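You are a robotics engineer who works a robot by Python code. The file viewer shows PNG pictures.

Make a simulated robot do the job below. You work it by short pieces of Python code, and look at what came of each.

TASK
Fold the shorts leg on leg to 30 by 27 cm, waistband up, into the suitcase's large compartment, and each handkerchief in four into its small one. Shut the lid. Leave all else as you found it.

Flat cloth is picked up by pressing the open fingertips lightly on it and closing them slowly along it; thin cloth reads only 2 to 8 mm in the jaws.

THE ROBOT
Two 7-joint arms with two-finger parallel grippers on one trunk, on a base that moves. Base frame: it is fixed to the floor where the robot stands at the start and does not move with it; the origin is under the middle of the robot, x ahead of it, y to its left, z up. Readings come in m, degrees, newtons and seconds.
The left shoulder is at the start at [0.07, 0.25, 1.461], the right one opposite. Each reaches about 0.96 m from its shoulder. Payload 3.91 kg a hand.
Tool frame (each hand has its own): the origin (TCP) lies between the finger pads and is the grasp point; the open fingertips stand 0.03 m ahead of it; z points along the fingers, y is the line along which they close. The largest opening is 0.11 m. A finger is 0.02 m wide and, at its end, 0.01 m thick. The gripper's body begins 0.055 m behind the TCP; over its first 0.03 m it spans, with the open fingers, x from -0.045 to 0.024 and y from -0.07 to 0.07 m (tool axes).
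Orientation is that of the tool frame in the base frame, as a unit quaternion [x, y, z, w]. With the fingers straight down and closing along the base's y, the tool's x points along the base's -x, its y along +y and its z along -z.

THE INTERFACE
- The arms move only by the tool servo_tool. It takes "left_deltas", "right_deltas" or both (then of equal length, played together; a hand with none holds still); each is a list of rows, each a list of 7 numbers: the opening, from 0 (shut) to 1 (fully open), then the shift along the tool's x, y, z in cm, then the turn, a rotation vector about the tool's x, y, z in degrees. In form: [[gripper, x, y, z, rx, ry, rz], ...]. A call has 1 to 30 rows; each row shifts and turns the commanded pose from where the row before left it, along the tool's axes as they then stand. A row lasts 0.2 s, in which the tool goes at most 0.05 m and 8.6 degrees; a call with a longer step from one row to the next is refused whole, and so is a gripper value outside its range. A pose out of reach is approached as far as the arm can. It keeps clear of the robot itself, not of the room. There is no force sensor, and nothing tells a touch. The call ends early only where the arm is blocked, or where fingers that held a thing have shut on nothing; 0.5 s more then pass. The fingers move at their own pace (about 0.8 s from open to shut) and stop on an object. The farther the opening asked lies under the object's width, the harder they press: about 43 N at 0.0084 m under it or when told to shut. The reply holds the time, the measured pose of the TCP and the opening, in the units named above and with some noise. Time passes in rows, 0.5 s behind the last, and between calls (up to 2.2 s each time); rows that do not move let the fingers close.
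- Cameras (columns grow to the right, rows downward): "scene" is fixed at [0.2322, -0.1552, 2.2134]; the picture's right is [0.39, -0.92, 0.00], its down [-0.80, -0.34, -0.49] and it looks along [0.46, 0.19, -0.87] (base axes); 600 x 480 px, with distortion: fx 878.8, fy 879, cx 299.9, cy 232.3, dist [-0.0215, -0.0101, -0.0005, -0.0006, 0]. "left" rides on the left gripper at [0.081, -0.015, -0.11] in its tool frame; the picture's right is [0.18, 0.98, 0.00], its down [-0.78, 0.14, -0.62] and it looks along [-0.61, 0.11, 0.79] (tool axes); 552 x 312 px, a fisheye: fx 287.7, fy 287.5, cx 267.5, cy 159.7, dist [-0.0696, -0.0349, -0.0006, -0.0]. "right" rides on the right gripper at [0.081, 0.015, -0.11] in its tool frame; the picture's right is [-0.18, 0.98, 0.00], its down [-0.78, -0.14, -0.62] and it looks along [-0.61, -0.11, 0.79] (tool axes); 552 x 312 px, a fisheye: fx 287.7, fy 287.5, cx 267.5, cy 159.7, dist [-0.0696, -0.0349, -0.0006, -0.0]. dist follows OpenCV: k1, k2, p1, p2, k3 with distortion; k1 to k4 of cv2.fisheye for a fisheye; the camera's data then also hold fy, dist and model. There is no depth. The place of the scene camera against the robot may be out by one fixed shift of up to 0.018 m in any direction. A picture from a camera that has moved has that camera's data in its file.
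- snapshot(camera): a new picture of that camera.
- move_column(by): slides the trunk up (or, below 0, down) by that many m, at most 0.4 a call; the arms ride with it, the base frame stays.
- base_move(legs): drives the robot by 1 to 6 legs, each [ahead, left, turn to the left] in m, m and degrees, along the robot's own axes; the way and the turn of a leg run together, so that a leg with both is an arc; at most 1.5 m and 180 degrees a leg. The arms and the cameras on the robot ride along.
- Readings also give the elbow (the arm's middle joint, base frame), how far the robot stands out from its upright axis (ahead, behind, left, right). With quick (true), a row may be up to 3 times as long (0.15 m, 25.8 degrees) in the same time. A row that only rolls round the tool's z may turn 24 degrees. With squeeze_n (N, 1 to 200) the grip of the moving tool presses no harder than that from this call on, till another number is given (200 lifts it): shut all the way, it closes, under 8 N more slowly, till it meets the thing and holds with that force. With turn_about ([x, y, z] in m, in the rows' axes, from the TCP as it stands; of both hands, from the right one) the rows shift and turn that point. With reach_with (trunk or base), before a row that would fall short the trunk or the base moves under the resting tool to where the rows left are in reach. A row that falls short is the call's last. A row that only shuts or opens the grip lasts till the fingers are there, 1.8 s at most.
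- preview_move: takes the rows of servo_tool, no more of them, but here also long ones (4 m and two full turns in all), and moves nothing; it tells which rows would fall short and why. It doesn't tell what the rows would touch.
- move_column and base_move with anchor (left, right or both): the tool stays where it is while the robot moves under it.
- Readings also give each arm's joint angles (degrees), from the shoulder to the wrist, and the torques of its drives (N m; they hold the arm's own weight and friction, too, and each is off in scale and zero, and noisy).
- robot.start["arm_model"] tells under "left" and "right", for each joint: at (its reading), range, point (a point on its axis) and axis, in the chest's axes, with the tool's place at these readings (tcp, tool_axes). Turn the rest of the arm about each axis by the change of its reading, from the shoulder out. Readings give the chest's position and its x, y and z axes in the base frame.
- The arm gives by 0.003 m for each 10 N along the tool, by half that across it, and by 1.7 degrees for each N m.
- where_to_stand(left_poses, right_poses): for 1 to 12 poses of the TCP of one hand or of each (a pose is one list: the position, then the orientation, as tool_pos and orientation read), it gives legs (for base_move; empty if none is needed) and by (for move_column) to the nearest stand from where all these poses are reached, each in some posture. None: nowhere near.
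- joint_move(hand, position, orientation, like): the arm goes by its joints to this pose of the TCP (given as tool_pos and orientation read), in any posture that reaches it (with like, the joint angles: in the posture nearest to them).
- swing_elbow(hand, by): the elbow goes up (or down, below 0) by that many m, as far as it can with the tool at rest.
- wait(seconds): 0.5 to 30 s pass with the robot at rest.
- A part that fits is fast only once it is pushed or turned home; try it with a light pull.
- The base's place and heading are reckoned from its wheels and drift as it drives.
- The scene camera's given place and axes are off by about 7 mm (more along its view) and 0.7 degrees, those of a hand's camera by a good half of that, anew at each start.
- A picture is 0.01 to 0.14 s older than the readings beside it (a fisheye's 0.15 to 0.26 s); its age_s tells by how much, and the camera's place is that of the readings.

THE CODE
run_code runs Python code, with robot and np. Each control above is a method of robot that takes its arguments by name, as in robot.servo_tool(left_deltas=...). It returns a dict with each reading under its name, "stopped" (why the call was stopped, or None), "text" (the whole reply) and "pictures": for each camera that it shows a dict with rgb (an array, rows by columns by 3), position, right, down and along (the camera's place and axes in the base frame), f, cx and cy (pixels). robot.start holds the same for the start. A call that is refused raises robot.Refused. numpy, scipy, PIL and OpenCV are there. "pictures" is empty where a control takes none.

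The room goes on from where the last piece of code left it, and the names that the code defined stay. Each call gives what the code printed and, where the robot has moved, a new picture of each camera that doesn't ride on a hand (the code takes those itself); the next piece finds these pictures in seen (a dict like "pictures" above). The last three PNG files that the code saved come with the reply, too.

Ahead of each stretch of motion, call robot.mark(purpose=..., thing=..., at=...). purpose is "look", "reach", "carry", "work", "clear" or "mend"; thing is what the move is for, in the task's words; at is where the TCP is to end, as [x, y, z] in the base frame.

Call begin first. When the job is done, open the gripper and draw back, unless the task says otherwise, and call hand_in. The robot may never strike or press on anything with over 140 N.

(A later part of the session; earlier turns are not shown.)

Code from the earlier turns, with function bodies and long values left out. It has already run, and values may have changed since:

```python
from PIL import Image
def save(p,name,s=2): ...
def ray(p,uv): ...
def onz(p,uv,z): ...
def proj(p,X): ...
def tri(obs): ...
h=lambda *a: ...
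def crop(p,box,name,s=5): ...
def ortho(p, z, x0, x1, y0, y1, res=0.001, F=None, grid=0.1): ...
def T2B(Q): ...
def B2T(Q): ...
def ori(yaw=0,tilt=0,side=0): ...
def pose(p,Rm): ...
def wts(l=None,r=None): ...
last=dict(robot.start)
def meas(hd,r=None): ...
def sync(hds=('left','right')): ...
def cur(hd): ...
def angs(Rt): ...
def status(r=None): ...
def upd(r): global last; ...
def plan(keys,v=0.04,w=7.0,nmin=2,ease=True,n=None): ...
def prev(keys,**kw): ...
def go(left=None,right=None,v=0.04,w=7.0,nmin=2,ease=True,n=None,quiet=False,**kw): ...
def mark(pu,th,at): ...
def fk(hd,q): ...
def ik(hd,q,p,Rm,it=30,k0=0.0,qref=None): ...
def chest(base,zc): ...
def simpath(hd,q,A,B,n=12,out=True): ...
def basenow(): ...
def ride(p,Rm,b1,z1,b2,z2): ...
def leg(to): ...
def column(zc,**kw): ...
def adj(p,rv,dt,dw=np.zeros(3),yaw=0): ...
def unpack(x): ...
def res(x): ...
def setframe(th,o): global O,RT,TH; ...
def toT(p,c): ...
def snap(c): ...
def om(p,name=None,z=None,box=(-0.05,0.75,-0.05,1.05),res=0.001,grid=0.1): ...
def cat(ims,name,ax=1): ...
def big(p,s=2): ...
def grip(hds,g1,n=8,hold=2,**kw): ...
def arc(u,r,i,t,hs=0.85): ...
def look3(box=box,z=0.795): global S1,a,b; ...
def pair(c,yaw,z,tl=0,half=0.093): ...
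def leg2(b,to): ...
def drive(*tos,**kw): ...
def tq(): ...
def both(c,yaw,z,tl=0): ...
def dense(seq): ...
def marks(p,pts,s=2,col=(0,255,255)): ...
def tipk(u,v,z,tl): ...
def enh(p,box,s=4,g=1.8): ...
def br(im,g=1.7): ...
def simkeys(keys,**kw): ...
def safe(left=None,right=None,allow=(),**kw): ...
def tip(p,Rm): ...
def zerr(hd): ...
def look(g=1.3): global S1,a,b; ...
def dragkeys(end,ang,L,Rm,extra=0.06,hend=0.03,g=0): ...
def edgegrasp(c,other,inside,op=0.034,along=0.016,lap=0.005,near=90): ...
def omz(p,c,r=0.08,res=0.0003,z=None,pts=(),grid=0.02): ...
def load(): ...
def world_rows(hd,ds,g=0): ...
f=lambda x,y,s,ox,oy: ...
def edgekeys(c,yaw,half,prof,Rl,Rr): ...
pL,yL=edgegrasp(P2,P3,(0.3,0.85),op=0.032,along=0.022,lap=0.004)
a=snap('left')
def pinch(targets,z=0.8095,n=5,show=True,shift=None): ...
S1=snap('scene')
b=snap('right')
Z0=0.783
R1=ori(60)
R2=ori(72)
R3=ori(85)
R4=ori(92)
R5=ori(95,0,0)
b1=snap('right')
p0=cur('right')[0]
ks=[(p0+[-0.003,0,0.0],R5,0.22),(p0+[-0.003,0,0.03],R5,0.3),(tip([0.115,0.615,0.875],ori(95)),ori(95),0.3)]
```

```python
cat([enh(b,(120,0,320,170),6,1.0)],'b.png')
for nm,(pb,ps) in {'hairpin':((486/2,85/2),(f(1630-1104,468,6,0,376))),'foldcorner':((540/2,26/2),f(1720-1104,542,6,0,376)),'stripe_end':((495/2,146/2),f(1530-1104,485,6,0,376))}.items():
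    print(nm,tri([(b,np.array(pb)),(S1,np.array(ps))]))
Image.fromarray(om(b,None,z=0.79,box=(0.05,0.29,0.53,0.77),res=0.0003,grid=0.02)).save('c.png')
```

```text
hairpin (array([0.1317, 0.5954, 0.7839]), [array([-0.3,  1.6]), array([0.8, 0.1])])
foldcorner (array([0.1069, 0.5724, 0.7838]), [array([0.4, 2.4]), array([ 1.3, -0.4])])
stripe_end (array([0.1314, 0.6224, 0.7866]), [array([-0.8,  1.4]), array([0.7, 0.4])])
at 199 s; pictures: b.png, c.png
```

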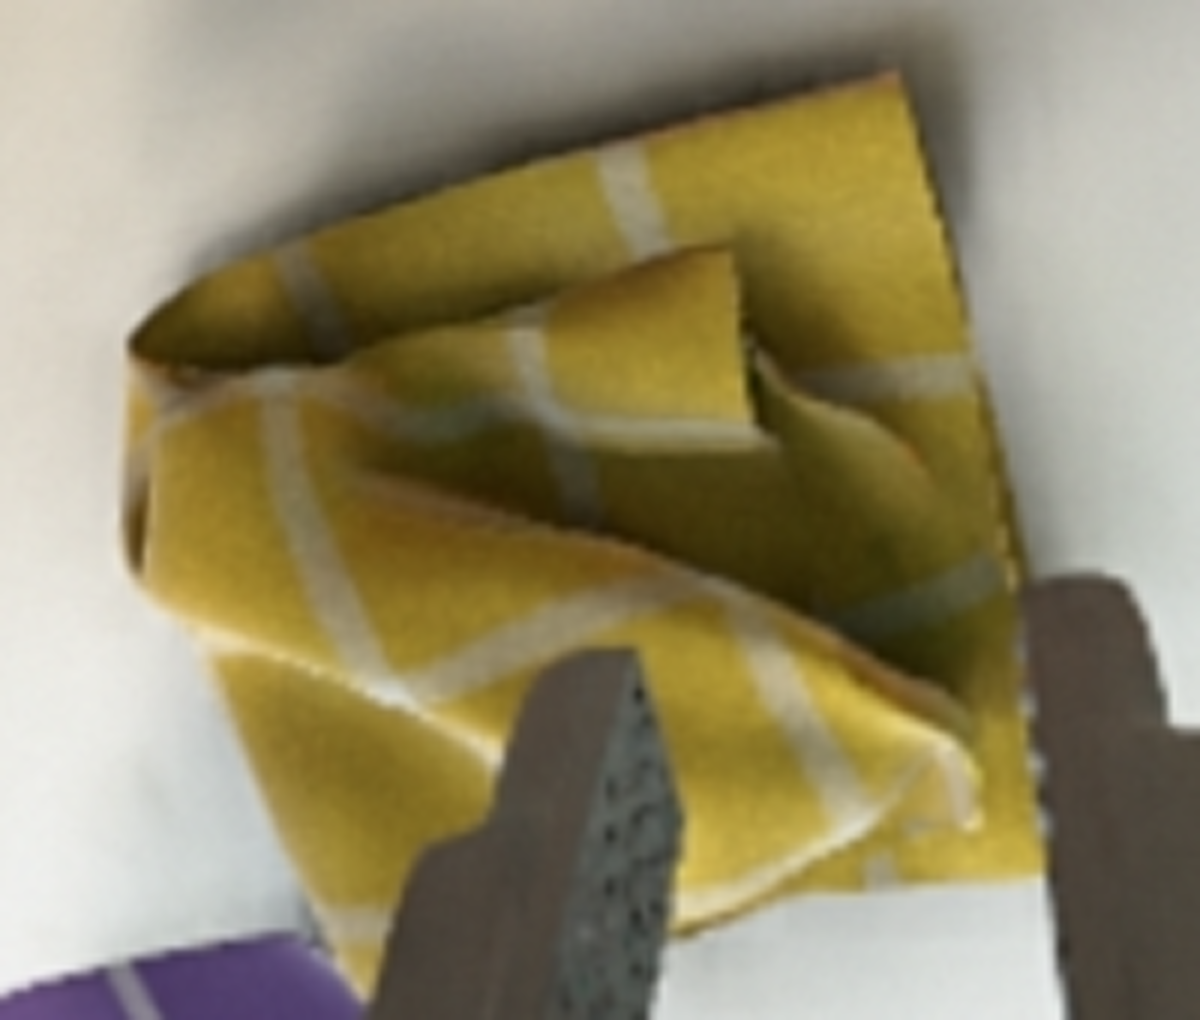

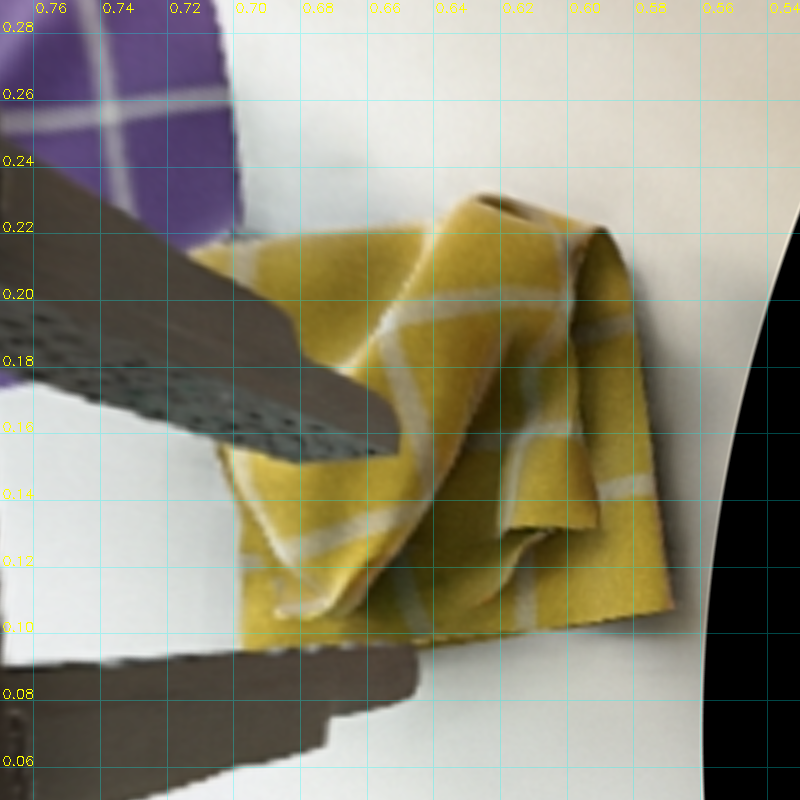

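```python
Rr=ori(12,0,0)
pc=np.array([0.138,0.603])
mark('mend','yellow handkerchief',[pc[0],pc[1],0.818])
ok=safe(right=[(tip([pc[0]-0.002,pc[1],0.815],Rr),Rr,0.29),(tip([pc[0],pc[1],0.7875],Rr),Rr,0.29)],v=0.025,w=8.4)
b=snap('right'); print(load())
cat([enh(b,(140,0,400,190),4,1.2)],'b.png',0)
```

```text
13 rows: every row is in reach
left T [0.3783 0.9673 0.8696] ang [101.7  -0.1   0.1] err mm [-0.5 -0.1 -0.4] grip 0.0302 elbow [0.15 1.24 1.17] q [64.6, 63.6, -86.6, 104.9, -106.2, 74.2, -25.3]
right T [0.1377 0.6038 0.8183] ang [11.9 -0.   0. ] err mm [-0.3  0.8  0.8] grip 0.0318 elbow [0.1  0.24 1.03] q [55.1, 24.5, -96.5, 119.0, 51.9, -87.9, 75.2]
base [-0.2     0.6917] -9.7 chest z 1.2495 out [0.59, 0.29, 0.68, 0.46] t 202.5 stopped None
{'left': [-0.5, -0.1, -0.4], 'right': [-0.3, 0.8, 0.8]}
at 203 s; pictures: scene, b.png
```

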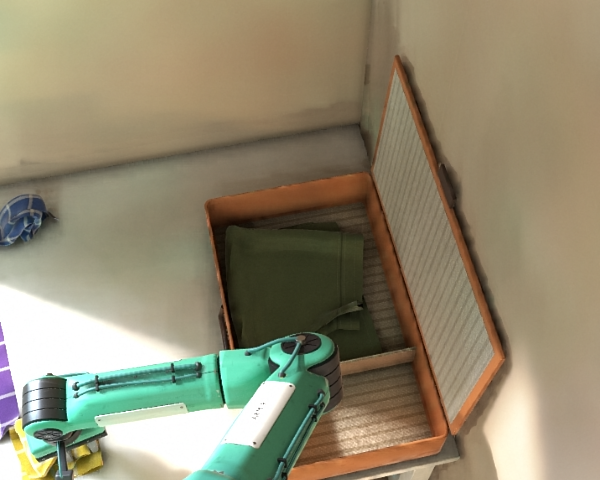

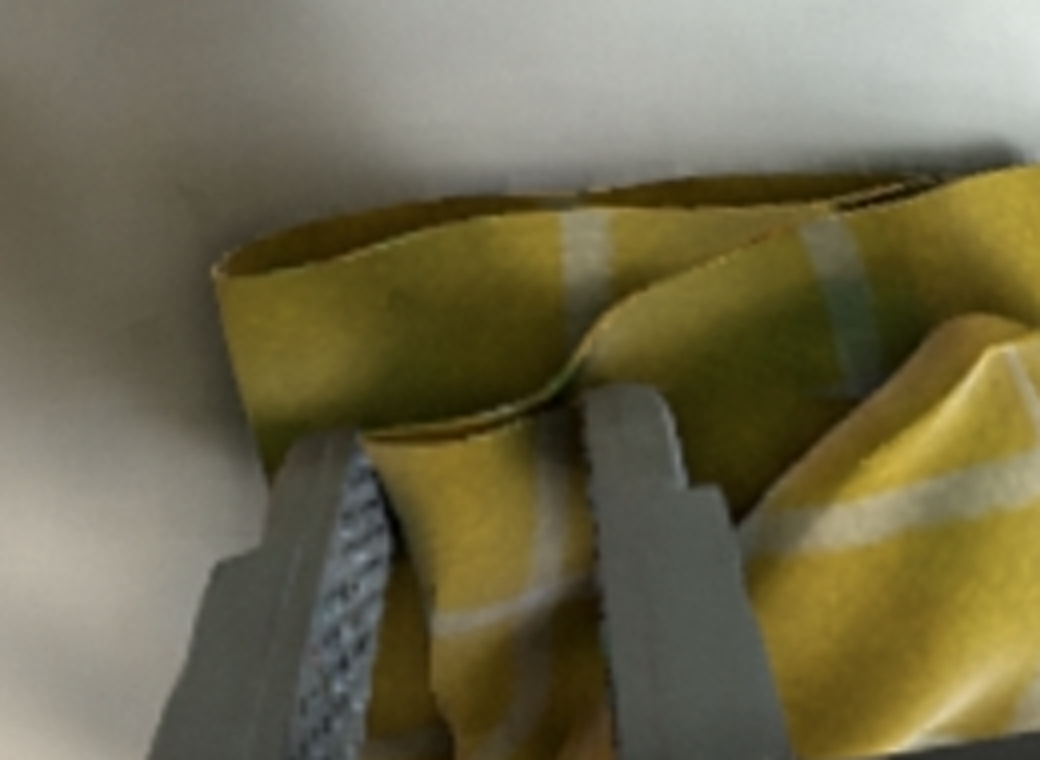

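```python
sh=np.array([-0.001,0.006,0.001])
go(right=[(cur('right')[0]+sh,None,0.0)],n=5,ease=False,quiet=True)
b1=snap('right'); print(last['right_grip_width'])
cat([enh(b1,(140,0,400,190),4,1.2)],'b.png',0)
```

```text
0.0022
at 204 s; pictures: scene, b.png
```

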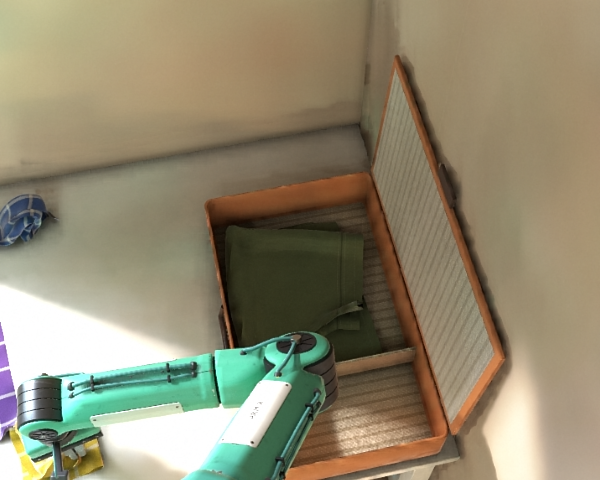

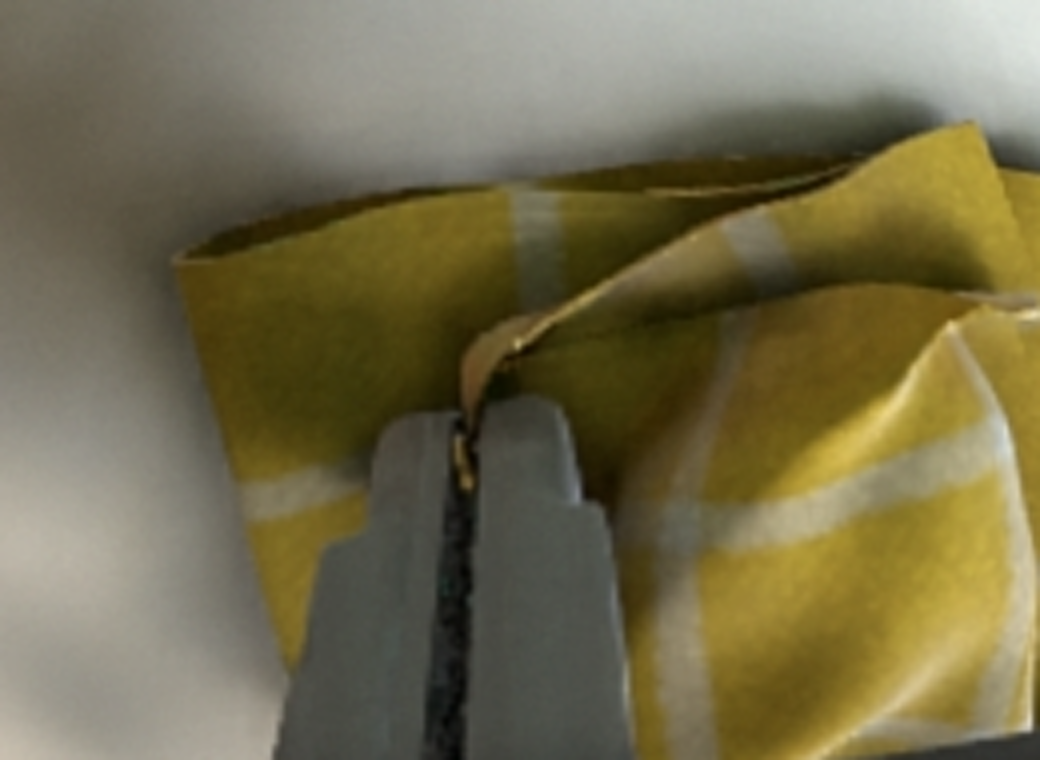

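```python
mark('work','yellow handkerchief',[0.114,0.588,0.82])
Rr=ori(8,0,0)
ok=safe(right=[(tip([0.127,0.598,0.796],Rr),Rr,0),(tip([0.113,0.585,0.7905],Rr),Rr,0)],v=0.012)
b1=snap('right')
mark('clear','yellow handkerchief',[0.15,0.6,0.90])
p0=cur('right')[0]
ok=safe(right=[(p0+[0,-0.009,0.001],Rr,0.22),(p0+[0,-0.012,0.035],Rr,0.28),(tip([0.19,0.62,0.885],ori(30)),ori(30),0.3)],v=0.03)
look()
cat([enh(b1,(140,0,400,190),3,1.2),enh(b,(140,0,400,190),3,1.0)],'b.png',1)
```

```text
5 rows: every row is in reach
left T [0.3785 0.9675 0.8694] ang [101.7  -0.2   0.2] err mm [-0.4  0.1 -0.6] grip 0.0302 elbow [0.15 1.24 1.17] q [64.6, 63.6, -86.6, 104.9, -106.2, 74.2, -25.3]
right T [0.1131 0.5864 0.8207] ang [8.1 0.  0.1] err mm [0.1 1.4 0.2] grip 0.0022 elbow [0.08 0.22 1.03] q [53.3, 27.9, -96.6, 123.6, 49.6, -88.9, 80.1]
base [-0.2     0.6917] -9.7 chest z 1.2495 out [0.59, 0.29, 0.68, 0.49] t 205.3 stopped None
7 rows: every row is in reach
left T [0.3784 0.9672 0.8696] ang [101.7  -0.1   0.1] err mm [-0.5 -0.2 -0.4] grip 0.0302 elbow [0.15 1.24 1.17] q [64.6, 63.6, -86.6, 105.0, -106.3, 74.2, -25.2]
right T [0.1905 0.6218 0.9159] ang [29.9 -0.3  0. ] err mm [0.5 1.8 0.9] grip 0.0312 elbow [0.15 0.25 1.1 ] q [66.4, 20.6, -90.2, 118.0, 66.6, -92.9, 57.1]
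base [-0.2     0.6917] -9.7 chest z 1.2498 out [0.59, 0.29, 0.68, 0.43] t 207.0 stopped None
at 207 s; pictures: scene, a.png, b.png
```

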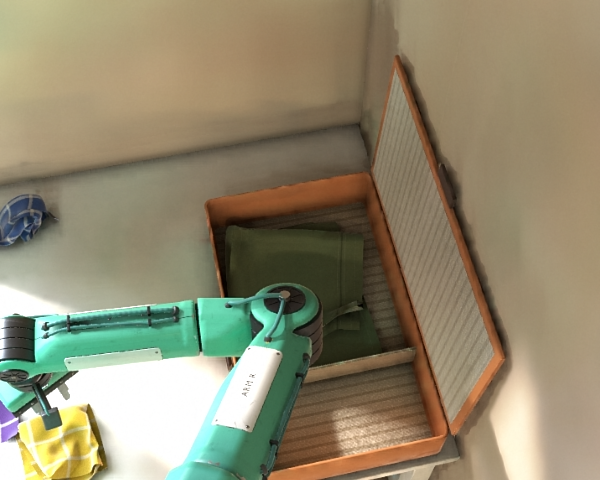

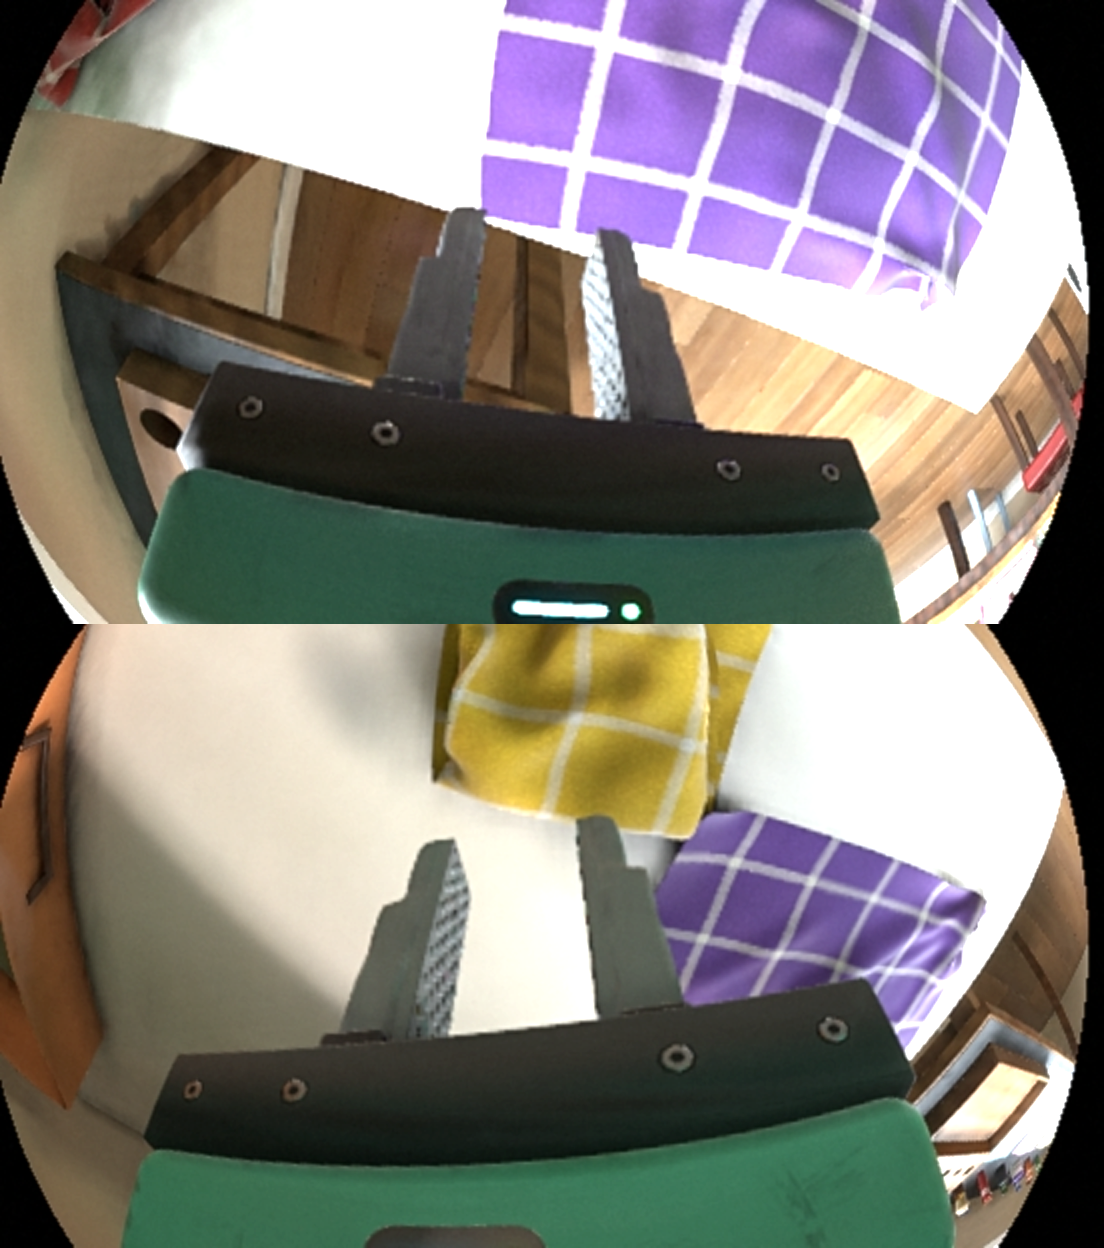

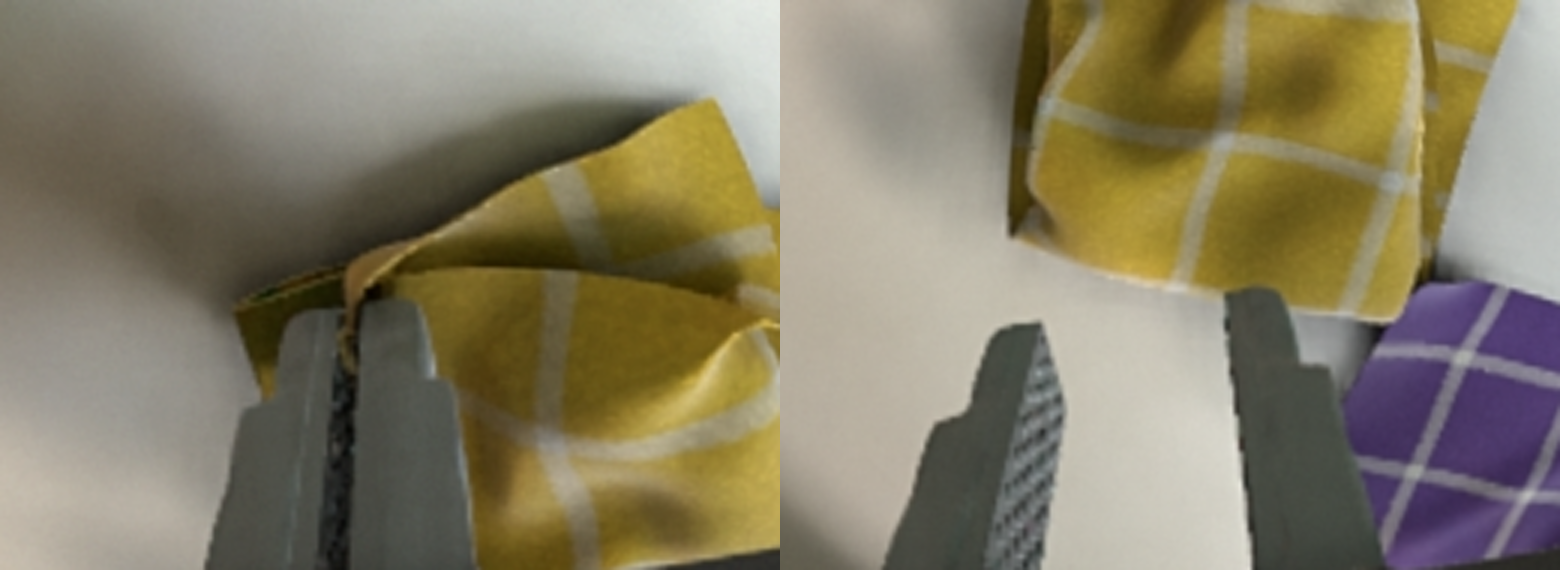

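```python
P2=np.array([0.394,0.993]);P3=np.array([0.447,0.737]);P1=np.array([0.147,0.945]);P4=np.array([0.185,0.70])
pR,yR=edgegrasp(P3,P2,[0.3,0.85],op=0.03,along=0.018,lap=0.005,near=101); print(pR,yR,pL)
Rr=ori(yR)
mark('reach','purple handkerchief',[pR[0],pR[1],0.81])
ok=safe(right=[(tip([pR[0],pR[1],0.84],Rr),Rr,0.275)],v=0.045,w=8.4)
look()
cat([omz(b,pR,r=0.09,res=0.0003,pts=[pR,P3]),omz(a,pL,r=0.09,res=0.0003,pts=[pL,P2])],'b.png')
```

```text
[0.4238 0.7506] 101.69676981857978 [0.3789 0.9674]
11 rows: every row is in reach
left T [0.3783 0.967  0.8696] ang [101.7  -0.1   0.1] err mm [-0.5 -0.4 -0.4] grip 0.0302 elbow [0.15 1.24 1.17] q [64.6, 63.6, -86.5, 105.2, -106.3, 74.3, -25.0]
right T [0.4233 0.7509 0.8706] ang [101.8   0.   -0.1] err mm [-0.4  0.3  0.6] grip 0.0312 elbow [0.21 0.45 1.13] q [72.4, -9.2, -93.1, 56.7, 75.2, -80.1, -43.9]
base [-0.2     0.6917] -9.7 chest z 1.2491 out [0.66, 0.29, 0.68, 0.32] t 209.7 stopped None
at 210 s; pictures: scene, a.png, b.png
```

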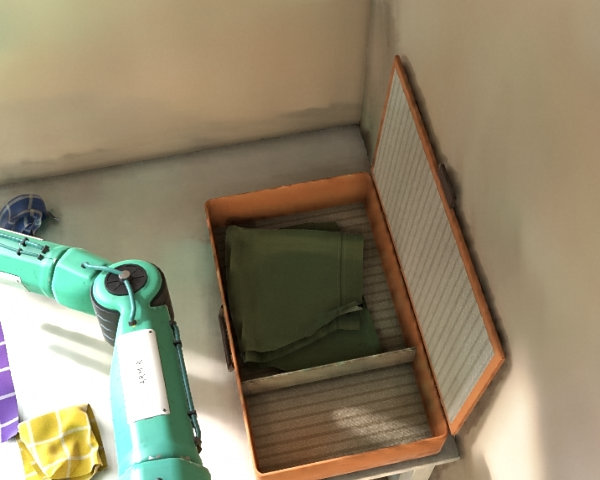

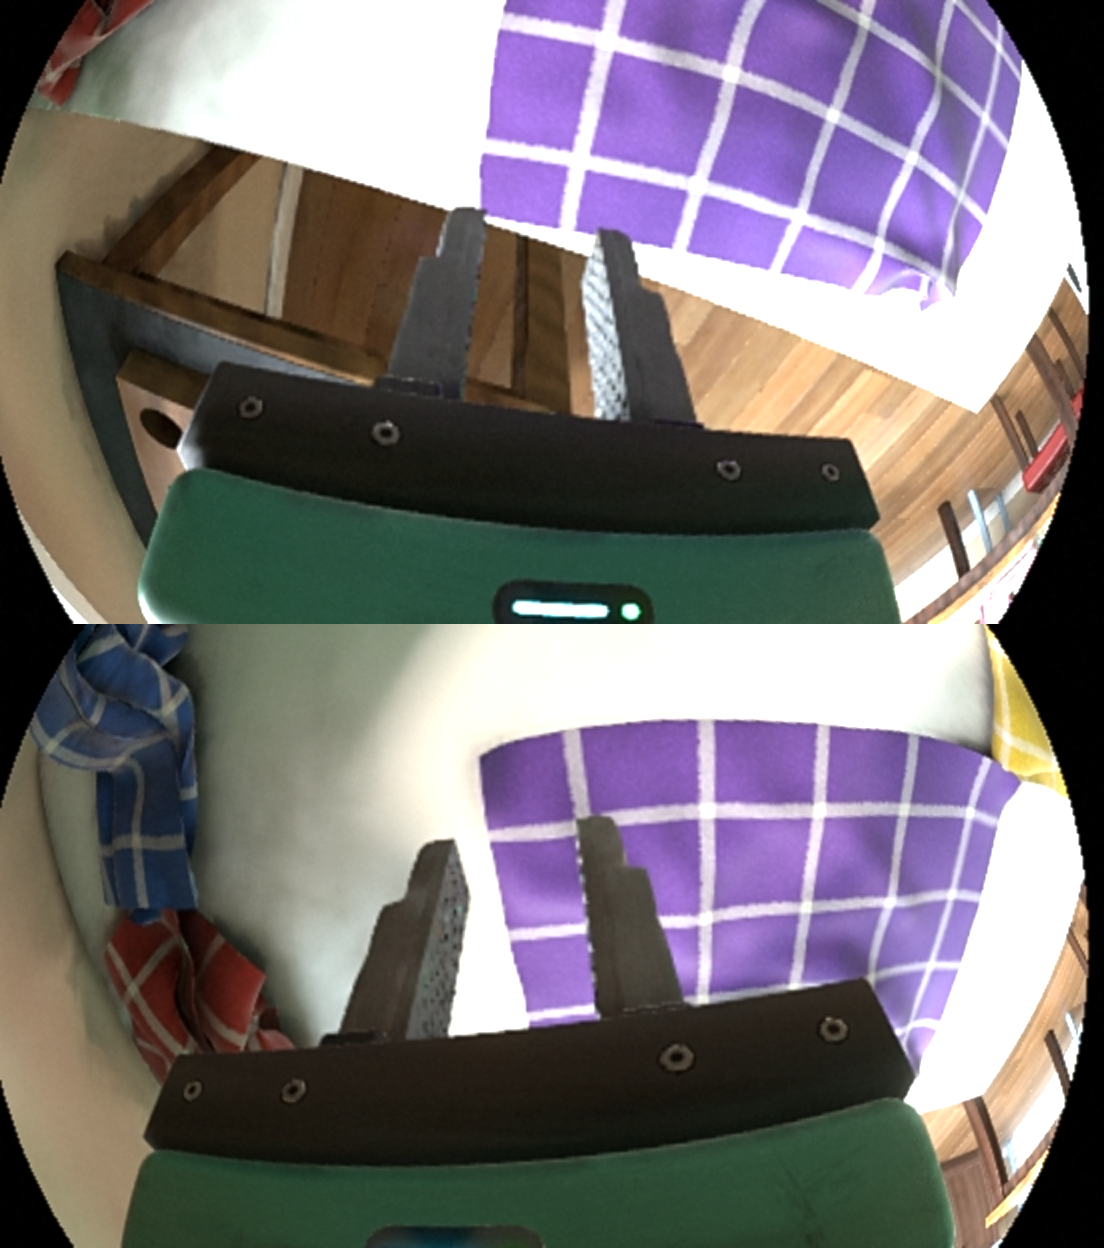

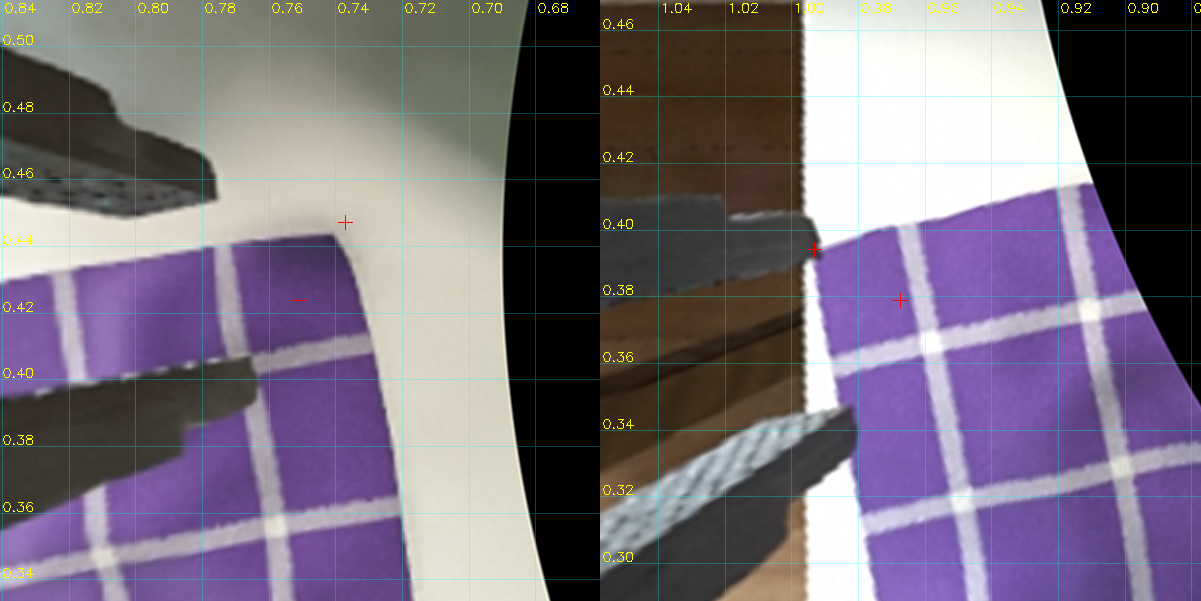

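```python
pR=np.array([0.4228,0.7525])
Rl=ori(101.7);Rr=ori(101.7)
ok=pinch({'left':(pL,Rl),'right':(pR,Rr)})
print(ok)
```

```text
left give mm 3.1 dtq [-3.2  0.  -2.6  0.2]
right give mm 3.8 dtq [-3.4 -0.3 -2.6 -0.3]
left grip 0.0 [0.3789 0.9663 0.8127]
right grip 0.002 [0.4231 0.7541 0.8134]
False
at 213 s; pictures: scene, c.png
```

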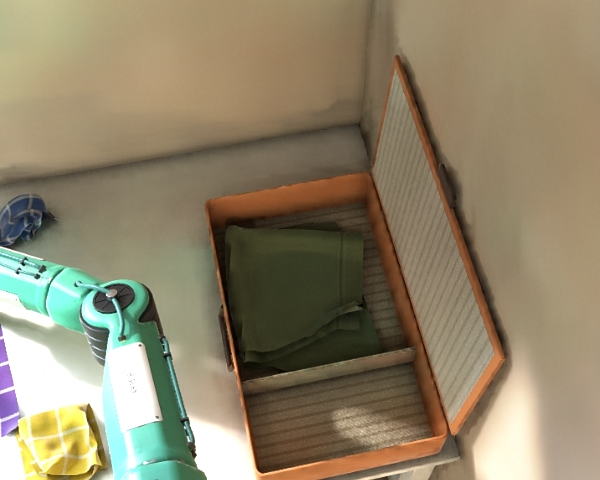

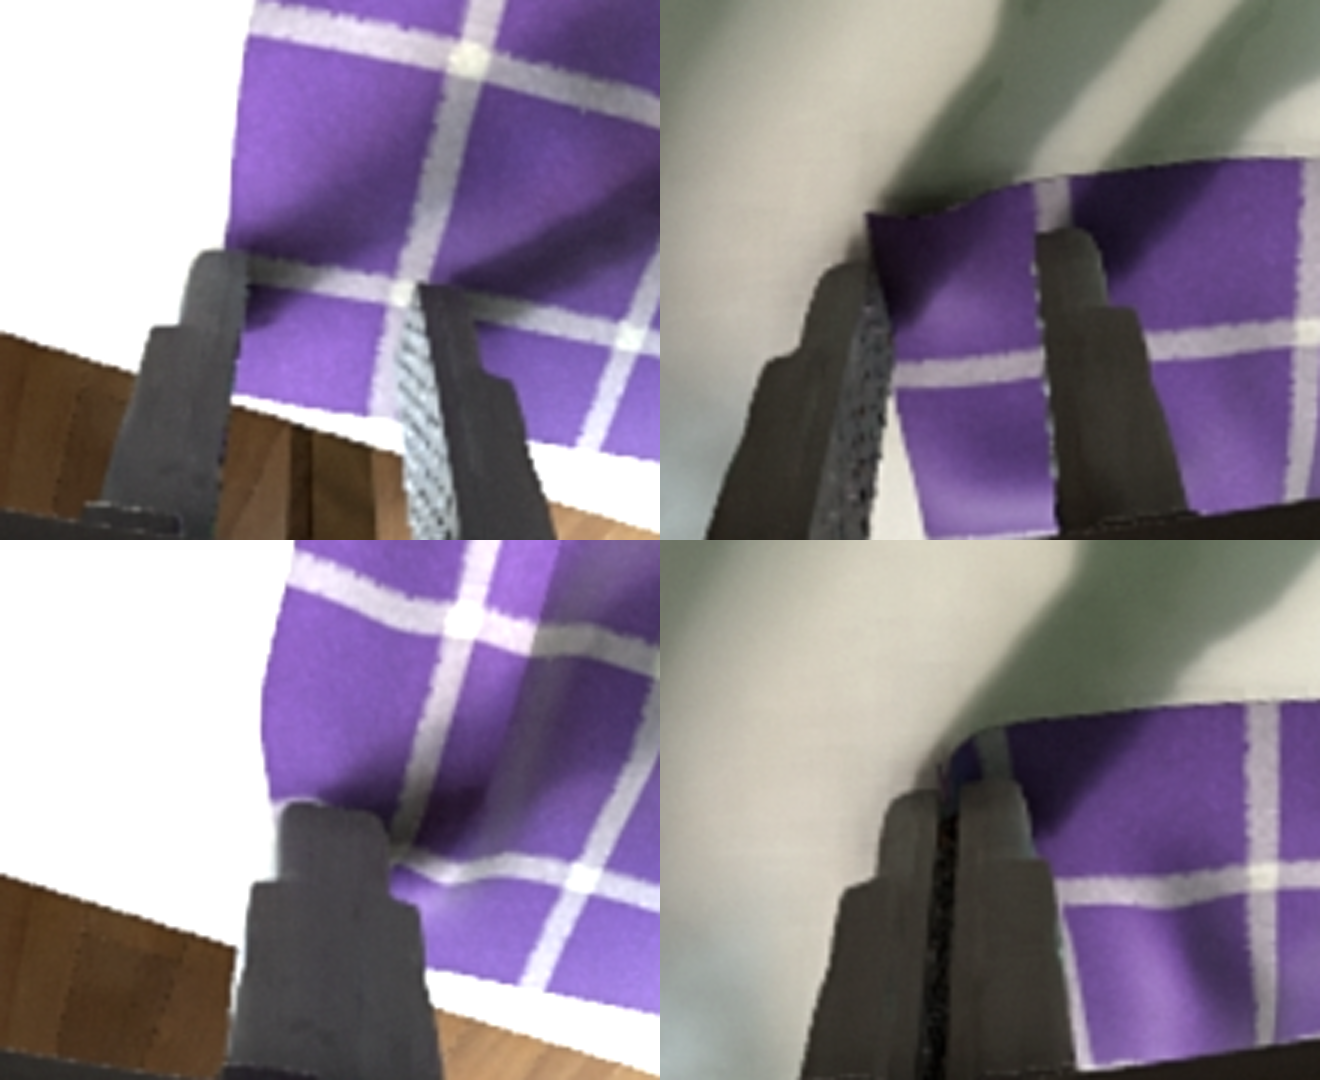

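```python
mark('mend','purple handkerchief',[0.372,0.968,0.81])
p0=cur('left')[0]
go(left=[(p0+[-0.002,0,0.012],Rl,0.1),(p0+[-0.006,0,0.016],Rl,0.3)],n=3,ease=False)
a=snap('left')
cat([enh(a,(140,0,400,190),3,1.0),omz(a,pL,r=0.0855,res=0.0003,pts=[pL,P2])],'b.png')
```

```text
left T [0.3719 0.9674 0.8252] ang [101.5  -0.    0.1] err mm [-1.   0.  -0.3] grip 0.033 elbow [0.15 1.23 1.15] q [60.6, 61.8, -87.7, 102.4, -109.6, 70.2, -24.8]
right T [0.4232 0.7542 0.8134] ang [101.8   0.1  -0.2] err mm [0.4 1.7 3.9] grip 0.002 elbow [0.2  0.47 1.1 ] q [67.9, -11.9, -95.6, 49.4, 73.6, -75.2, -47.3]
base [-0.2     0.6917] -9.7 chest z 1.2505 out [0.66, 0.29, 0.67, 0.32] t 213.9 stopped None
at 214 s; pictures: scene, b.png
```

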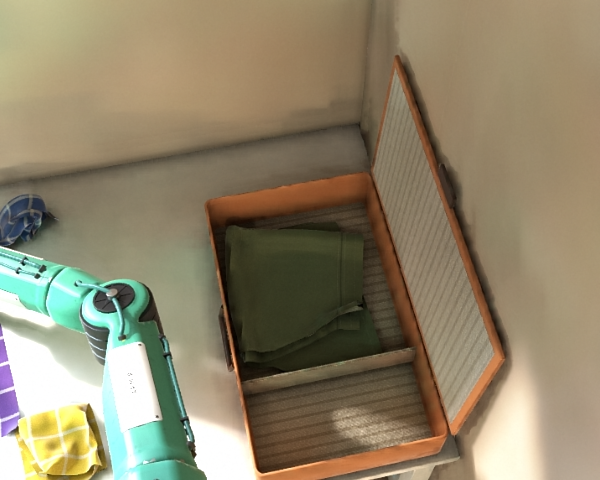

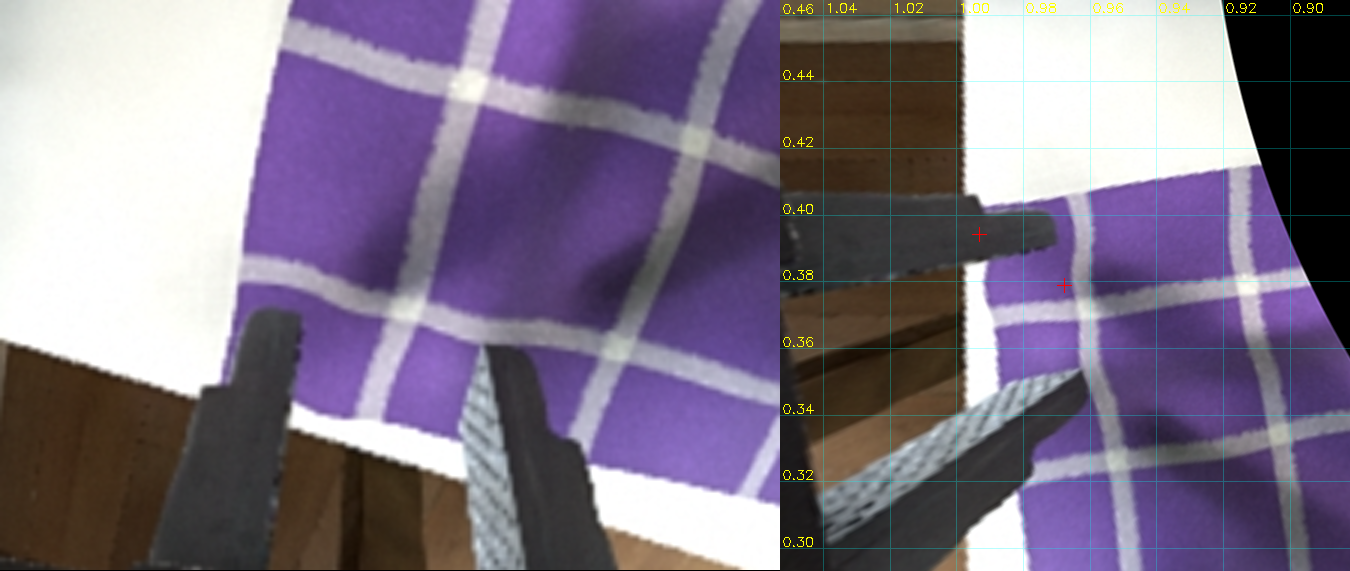

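```python
pL=np.array([0.3905,0.969])
go(left=[(tip([pL[0],pL[1],0.793],Rl),Rl,0.33),(tip([pL[0],pL[1],0.779],Rl),Rl,0.33)],v=0.015,quiet=True)
print('give',zerr('left')); pre=snap('left')
grip(['left'],0.0,n=4,hold=0)
post=snap('left'); print(last['left_grip_width'])
cat([enh(pre,(160,20,380,200),3,1.1),enh(post,(160,20,380,200),3,1.1)],'c.png')
```

```text
give 0.0032999999999999696
0.002
at 217 s; pictures: scene, c.png
```

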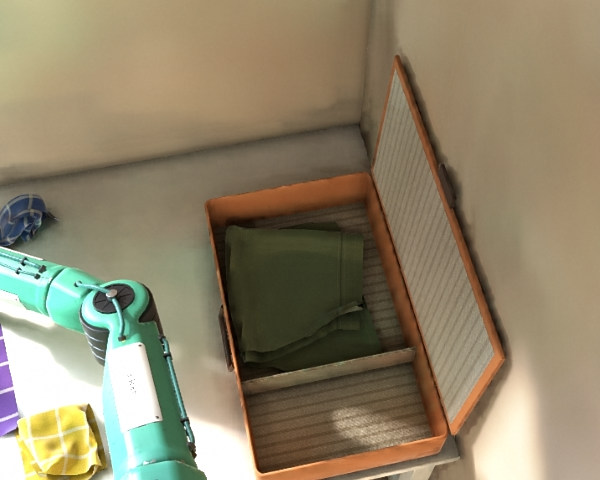

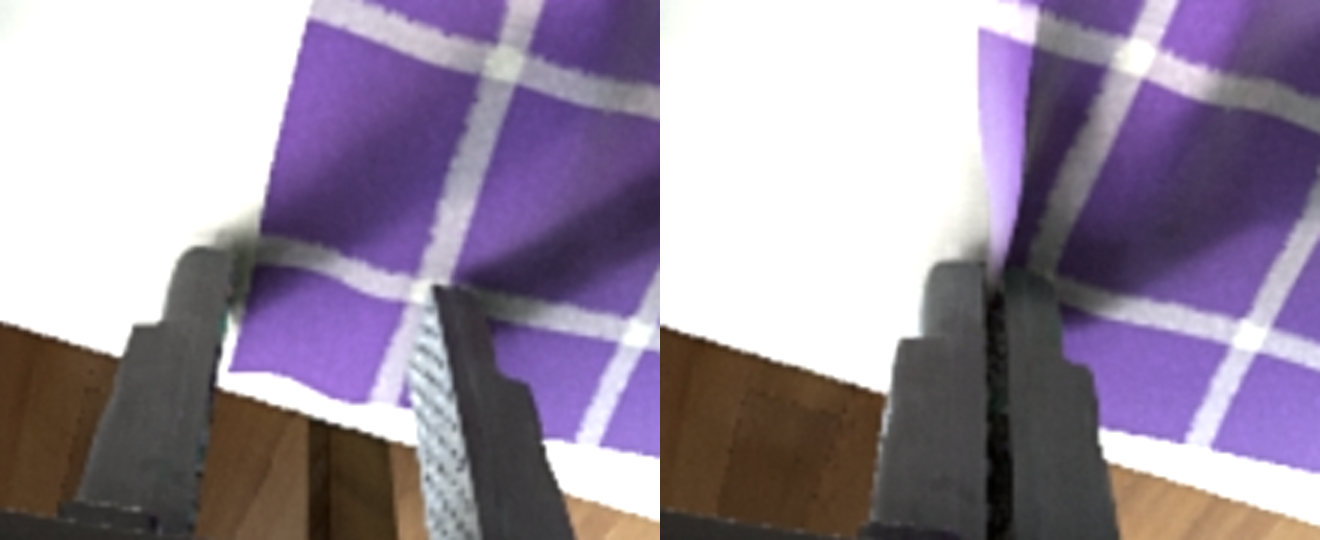

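```python
def foldkeys(st,en,prof,y0,y1,sides):
    ks=[]
    for (s,hh),sd in zip(prof,sides):
        Rm=ori(y0+(y1-y0)*s,0,sd); p=st+(en-st)*s
        ks.append((tip([p[0],p[1],0.783+hh],Rm),Rm,0))
    return ks
enL=np.array([0.19,0.937]); enR=np.array([0.222,0.72])
prof=[(0.04,0.028),(0.2,0.066),(0.45,0.085),(0.72,0.066)]
sides=[0,-4,-10,-16]
mark('work','purple handkerchief',[0.2,0.83,0.82])
ok=safe(left=foldkeys(pL,enL,prof,101.7,99,sides),right=foldkeys(pR,enR,prof,101.7,99,sides),v=0.028)
look()
cat([om(a,None,box=(0.08,0.38,0.75,1.02),res=0.0004,grid=0.02),om(b,None,box=(0.08,0.38,0.62,0.92),res=0.0004,grid=0.02)],'b.png')
```

```text
9 rows: every row is in reach
left T [0.2371 0.944  0.8773] ang [100.   -0.3 -15.8] err mm [-0.9 -0.5 -0.5] grip 0.002 elbow [0.09 1.28 1.17] q [56.0, 72.6, -91.5, 135.6, -138.9, 74.1, 2.0]
right T [0.2699 0.7286 0.8781] ang [ 99.9  -0.  -15.8] err mm [-0.2  0.9  0.3] grip 0.0018 elbow [0.2  0.35 1.13] q [72.6, 4.9, -101.7, 101.7, 54.0, -78.9, -6.7]
base [-0.2     0.6917] -9.7 chest z 1.2498 out [0.53, 0.29, 0.7, 0.33] t 219.1 stopped None
at 219 s; pictures: scene, a.png, b.png
```

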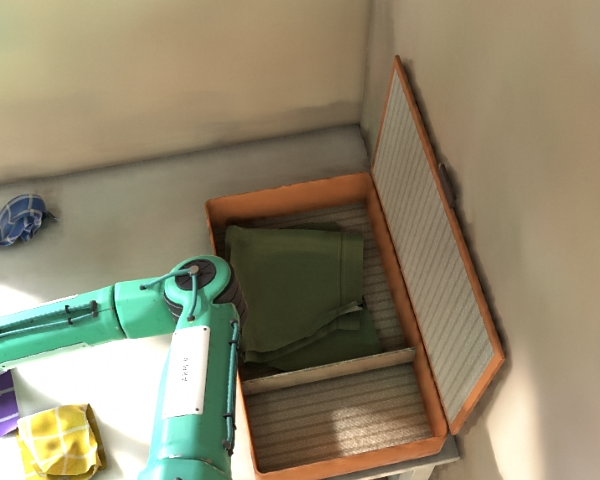

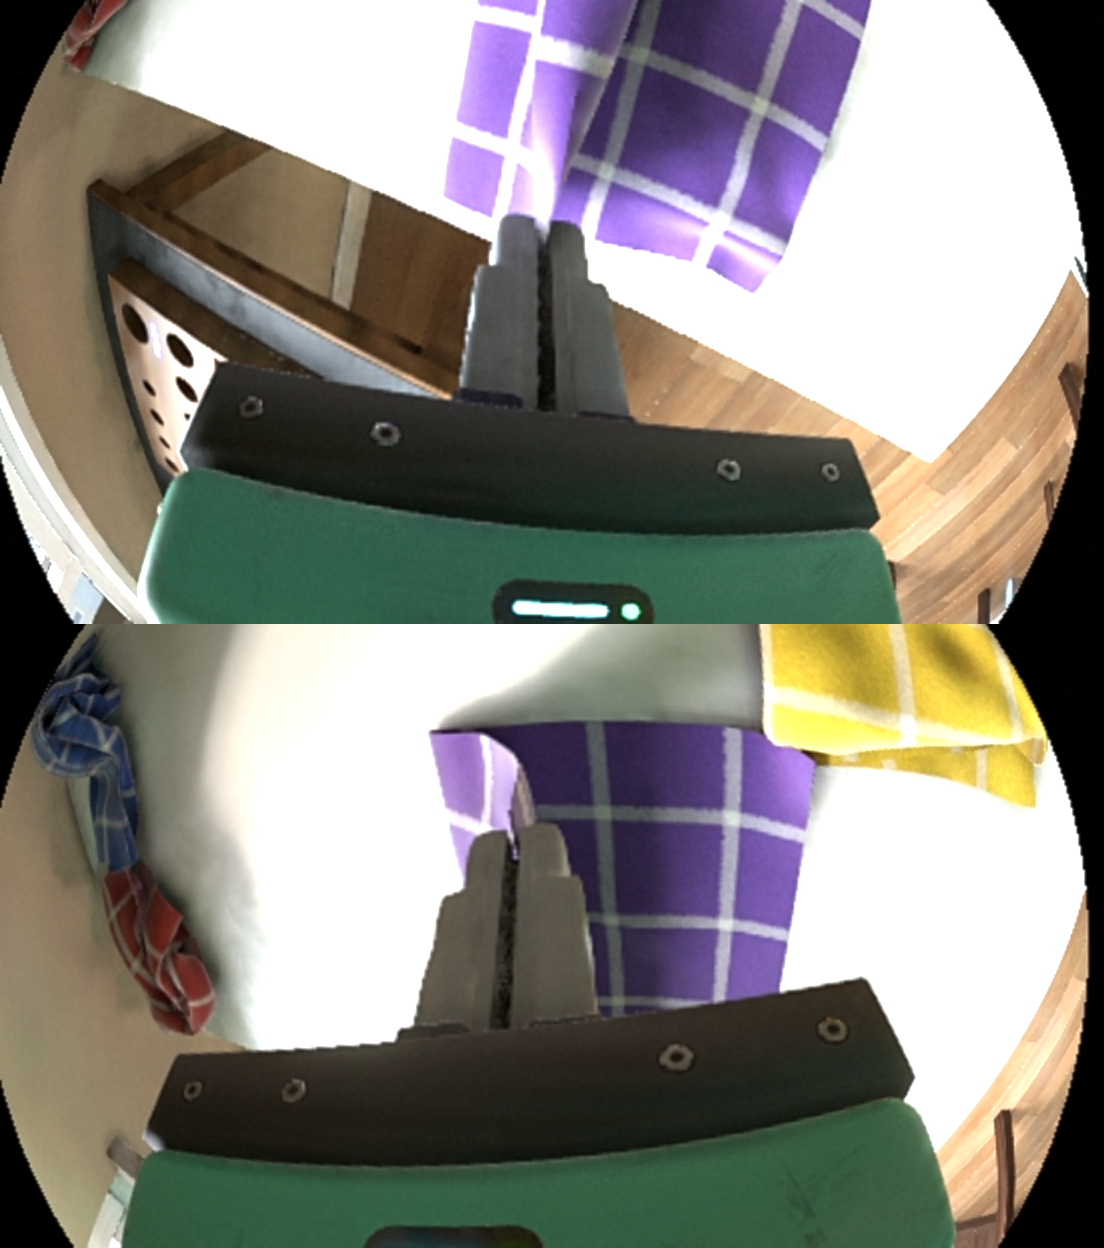

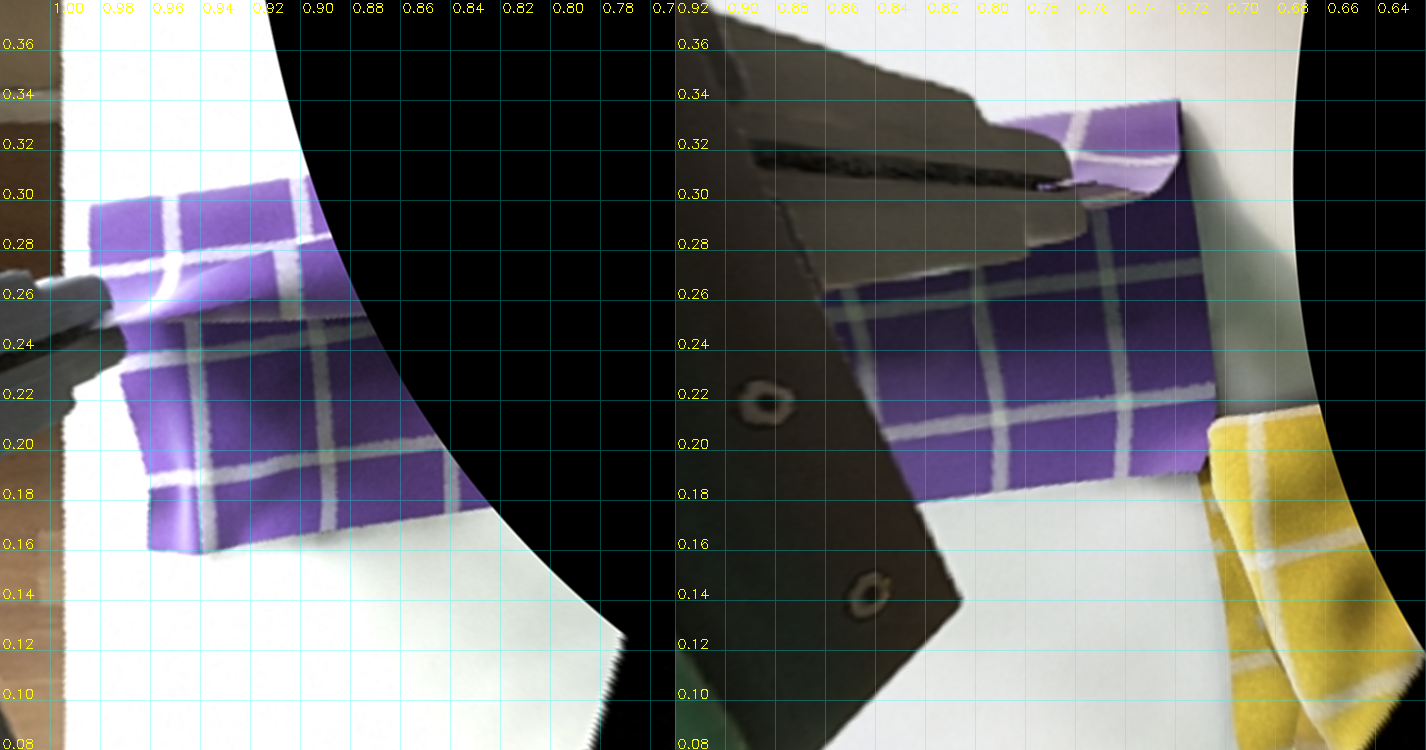

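```python
enL=np.array([0.186,0.941]); enR=np.array([0.220,0.724])
prof=[(0.9,0.036),(1.0,0.007)]; sides=[-20,-22]
ok=safe(left=foldkeys(pL,enL,prof,101.7,99,sides),right=foldkeys(pR,enR,prof,101.7,99,sides),v=0.022)
mark('clear','purple handkerchief',[0.22,0.83,0.89])
def rel(hd,back,up,g=0.25,g2=0.3):
    p,Rm,_=cur(hd); back=np.r_[back,0]
    return [(p+back*0.6+[0,0,0.002],Rm,g),(p+back+[0,0,0.03],Rm,g2),(p+back*1.2+[0,0,up],Rm,g2)]
ok=safe(left=rel('left',[-0.015,-0.002],0.085),right=rel('right',[-0.015,-0.002],0.085),v=0.025)
look()
cat([om(a,None,box=(0.08,0.38,0.75,1.02),res=0.0004,grid=0.02),om(b,None,box=(0.08,0.38,0.62,0.92),res=0.0004,grid=0.02)],'b.png')
```

```text
6 rows: every row is in reach
left T [0.1742 0.9392 0.8172] ang [ 99.1   0.1 -21.9] err mm [-0.7 -0.1 -0.6] grip 0.002 elbow [0.09 1.27 1.14] q [46.5, 69.3, -101.5, 137.5, -164.3, 74.6, 15.6]
right T [0.2087 0.7231 0.8187] ang [ 99.2  -0.2 -22. ] err mm [-0.2  0.9  0.9] grip 0.0018 elbow [0.18 0.35 1.08] q [66.4, 5.1, -110.0, 107.7, 37.6, -79.3, 5.6]
base [-0.2     0.6917] -9.7 chest z 1.2497 out [0.52, 0.29, 0.69, 0.34] t 220.8 stopped None
6 rows: left hand would fall short: row 4, 5, 6 (row 4: joint 4, 5 at its end (1 is at the shoulder); short by 0.021 m and 0.0 degrees; the last pose is in reach with the trunk moved by 0.05 m; with reach_with the robot looks for a place from which the rows are in reach)
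NOT RUN {'left': {'minv': np.float64(1.269), 'minz': np.float64(1.137), 'err': np.float64(0.034), 'q': [51.0, 72.0, -94.0, 143.0, -151.0, 79.0, 9.0], 'bad': []}, 'right': {'minv': np.float64(0.348), 'minz': np.float64(1.084), 'err': np.float64(0.0), 'q': [72.0, 6.0, -104.0, 116.0, 45.0, -87.0, 7.0], 'bad': []}}
at 221 s; pictures: scene, a.png, b.png
```

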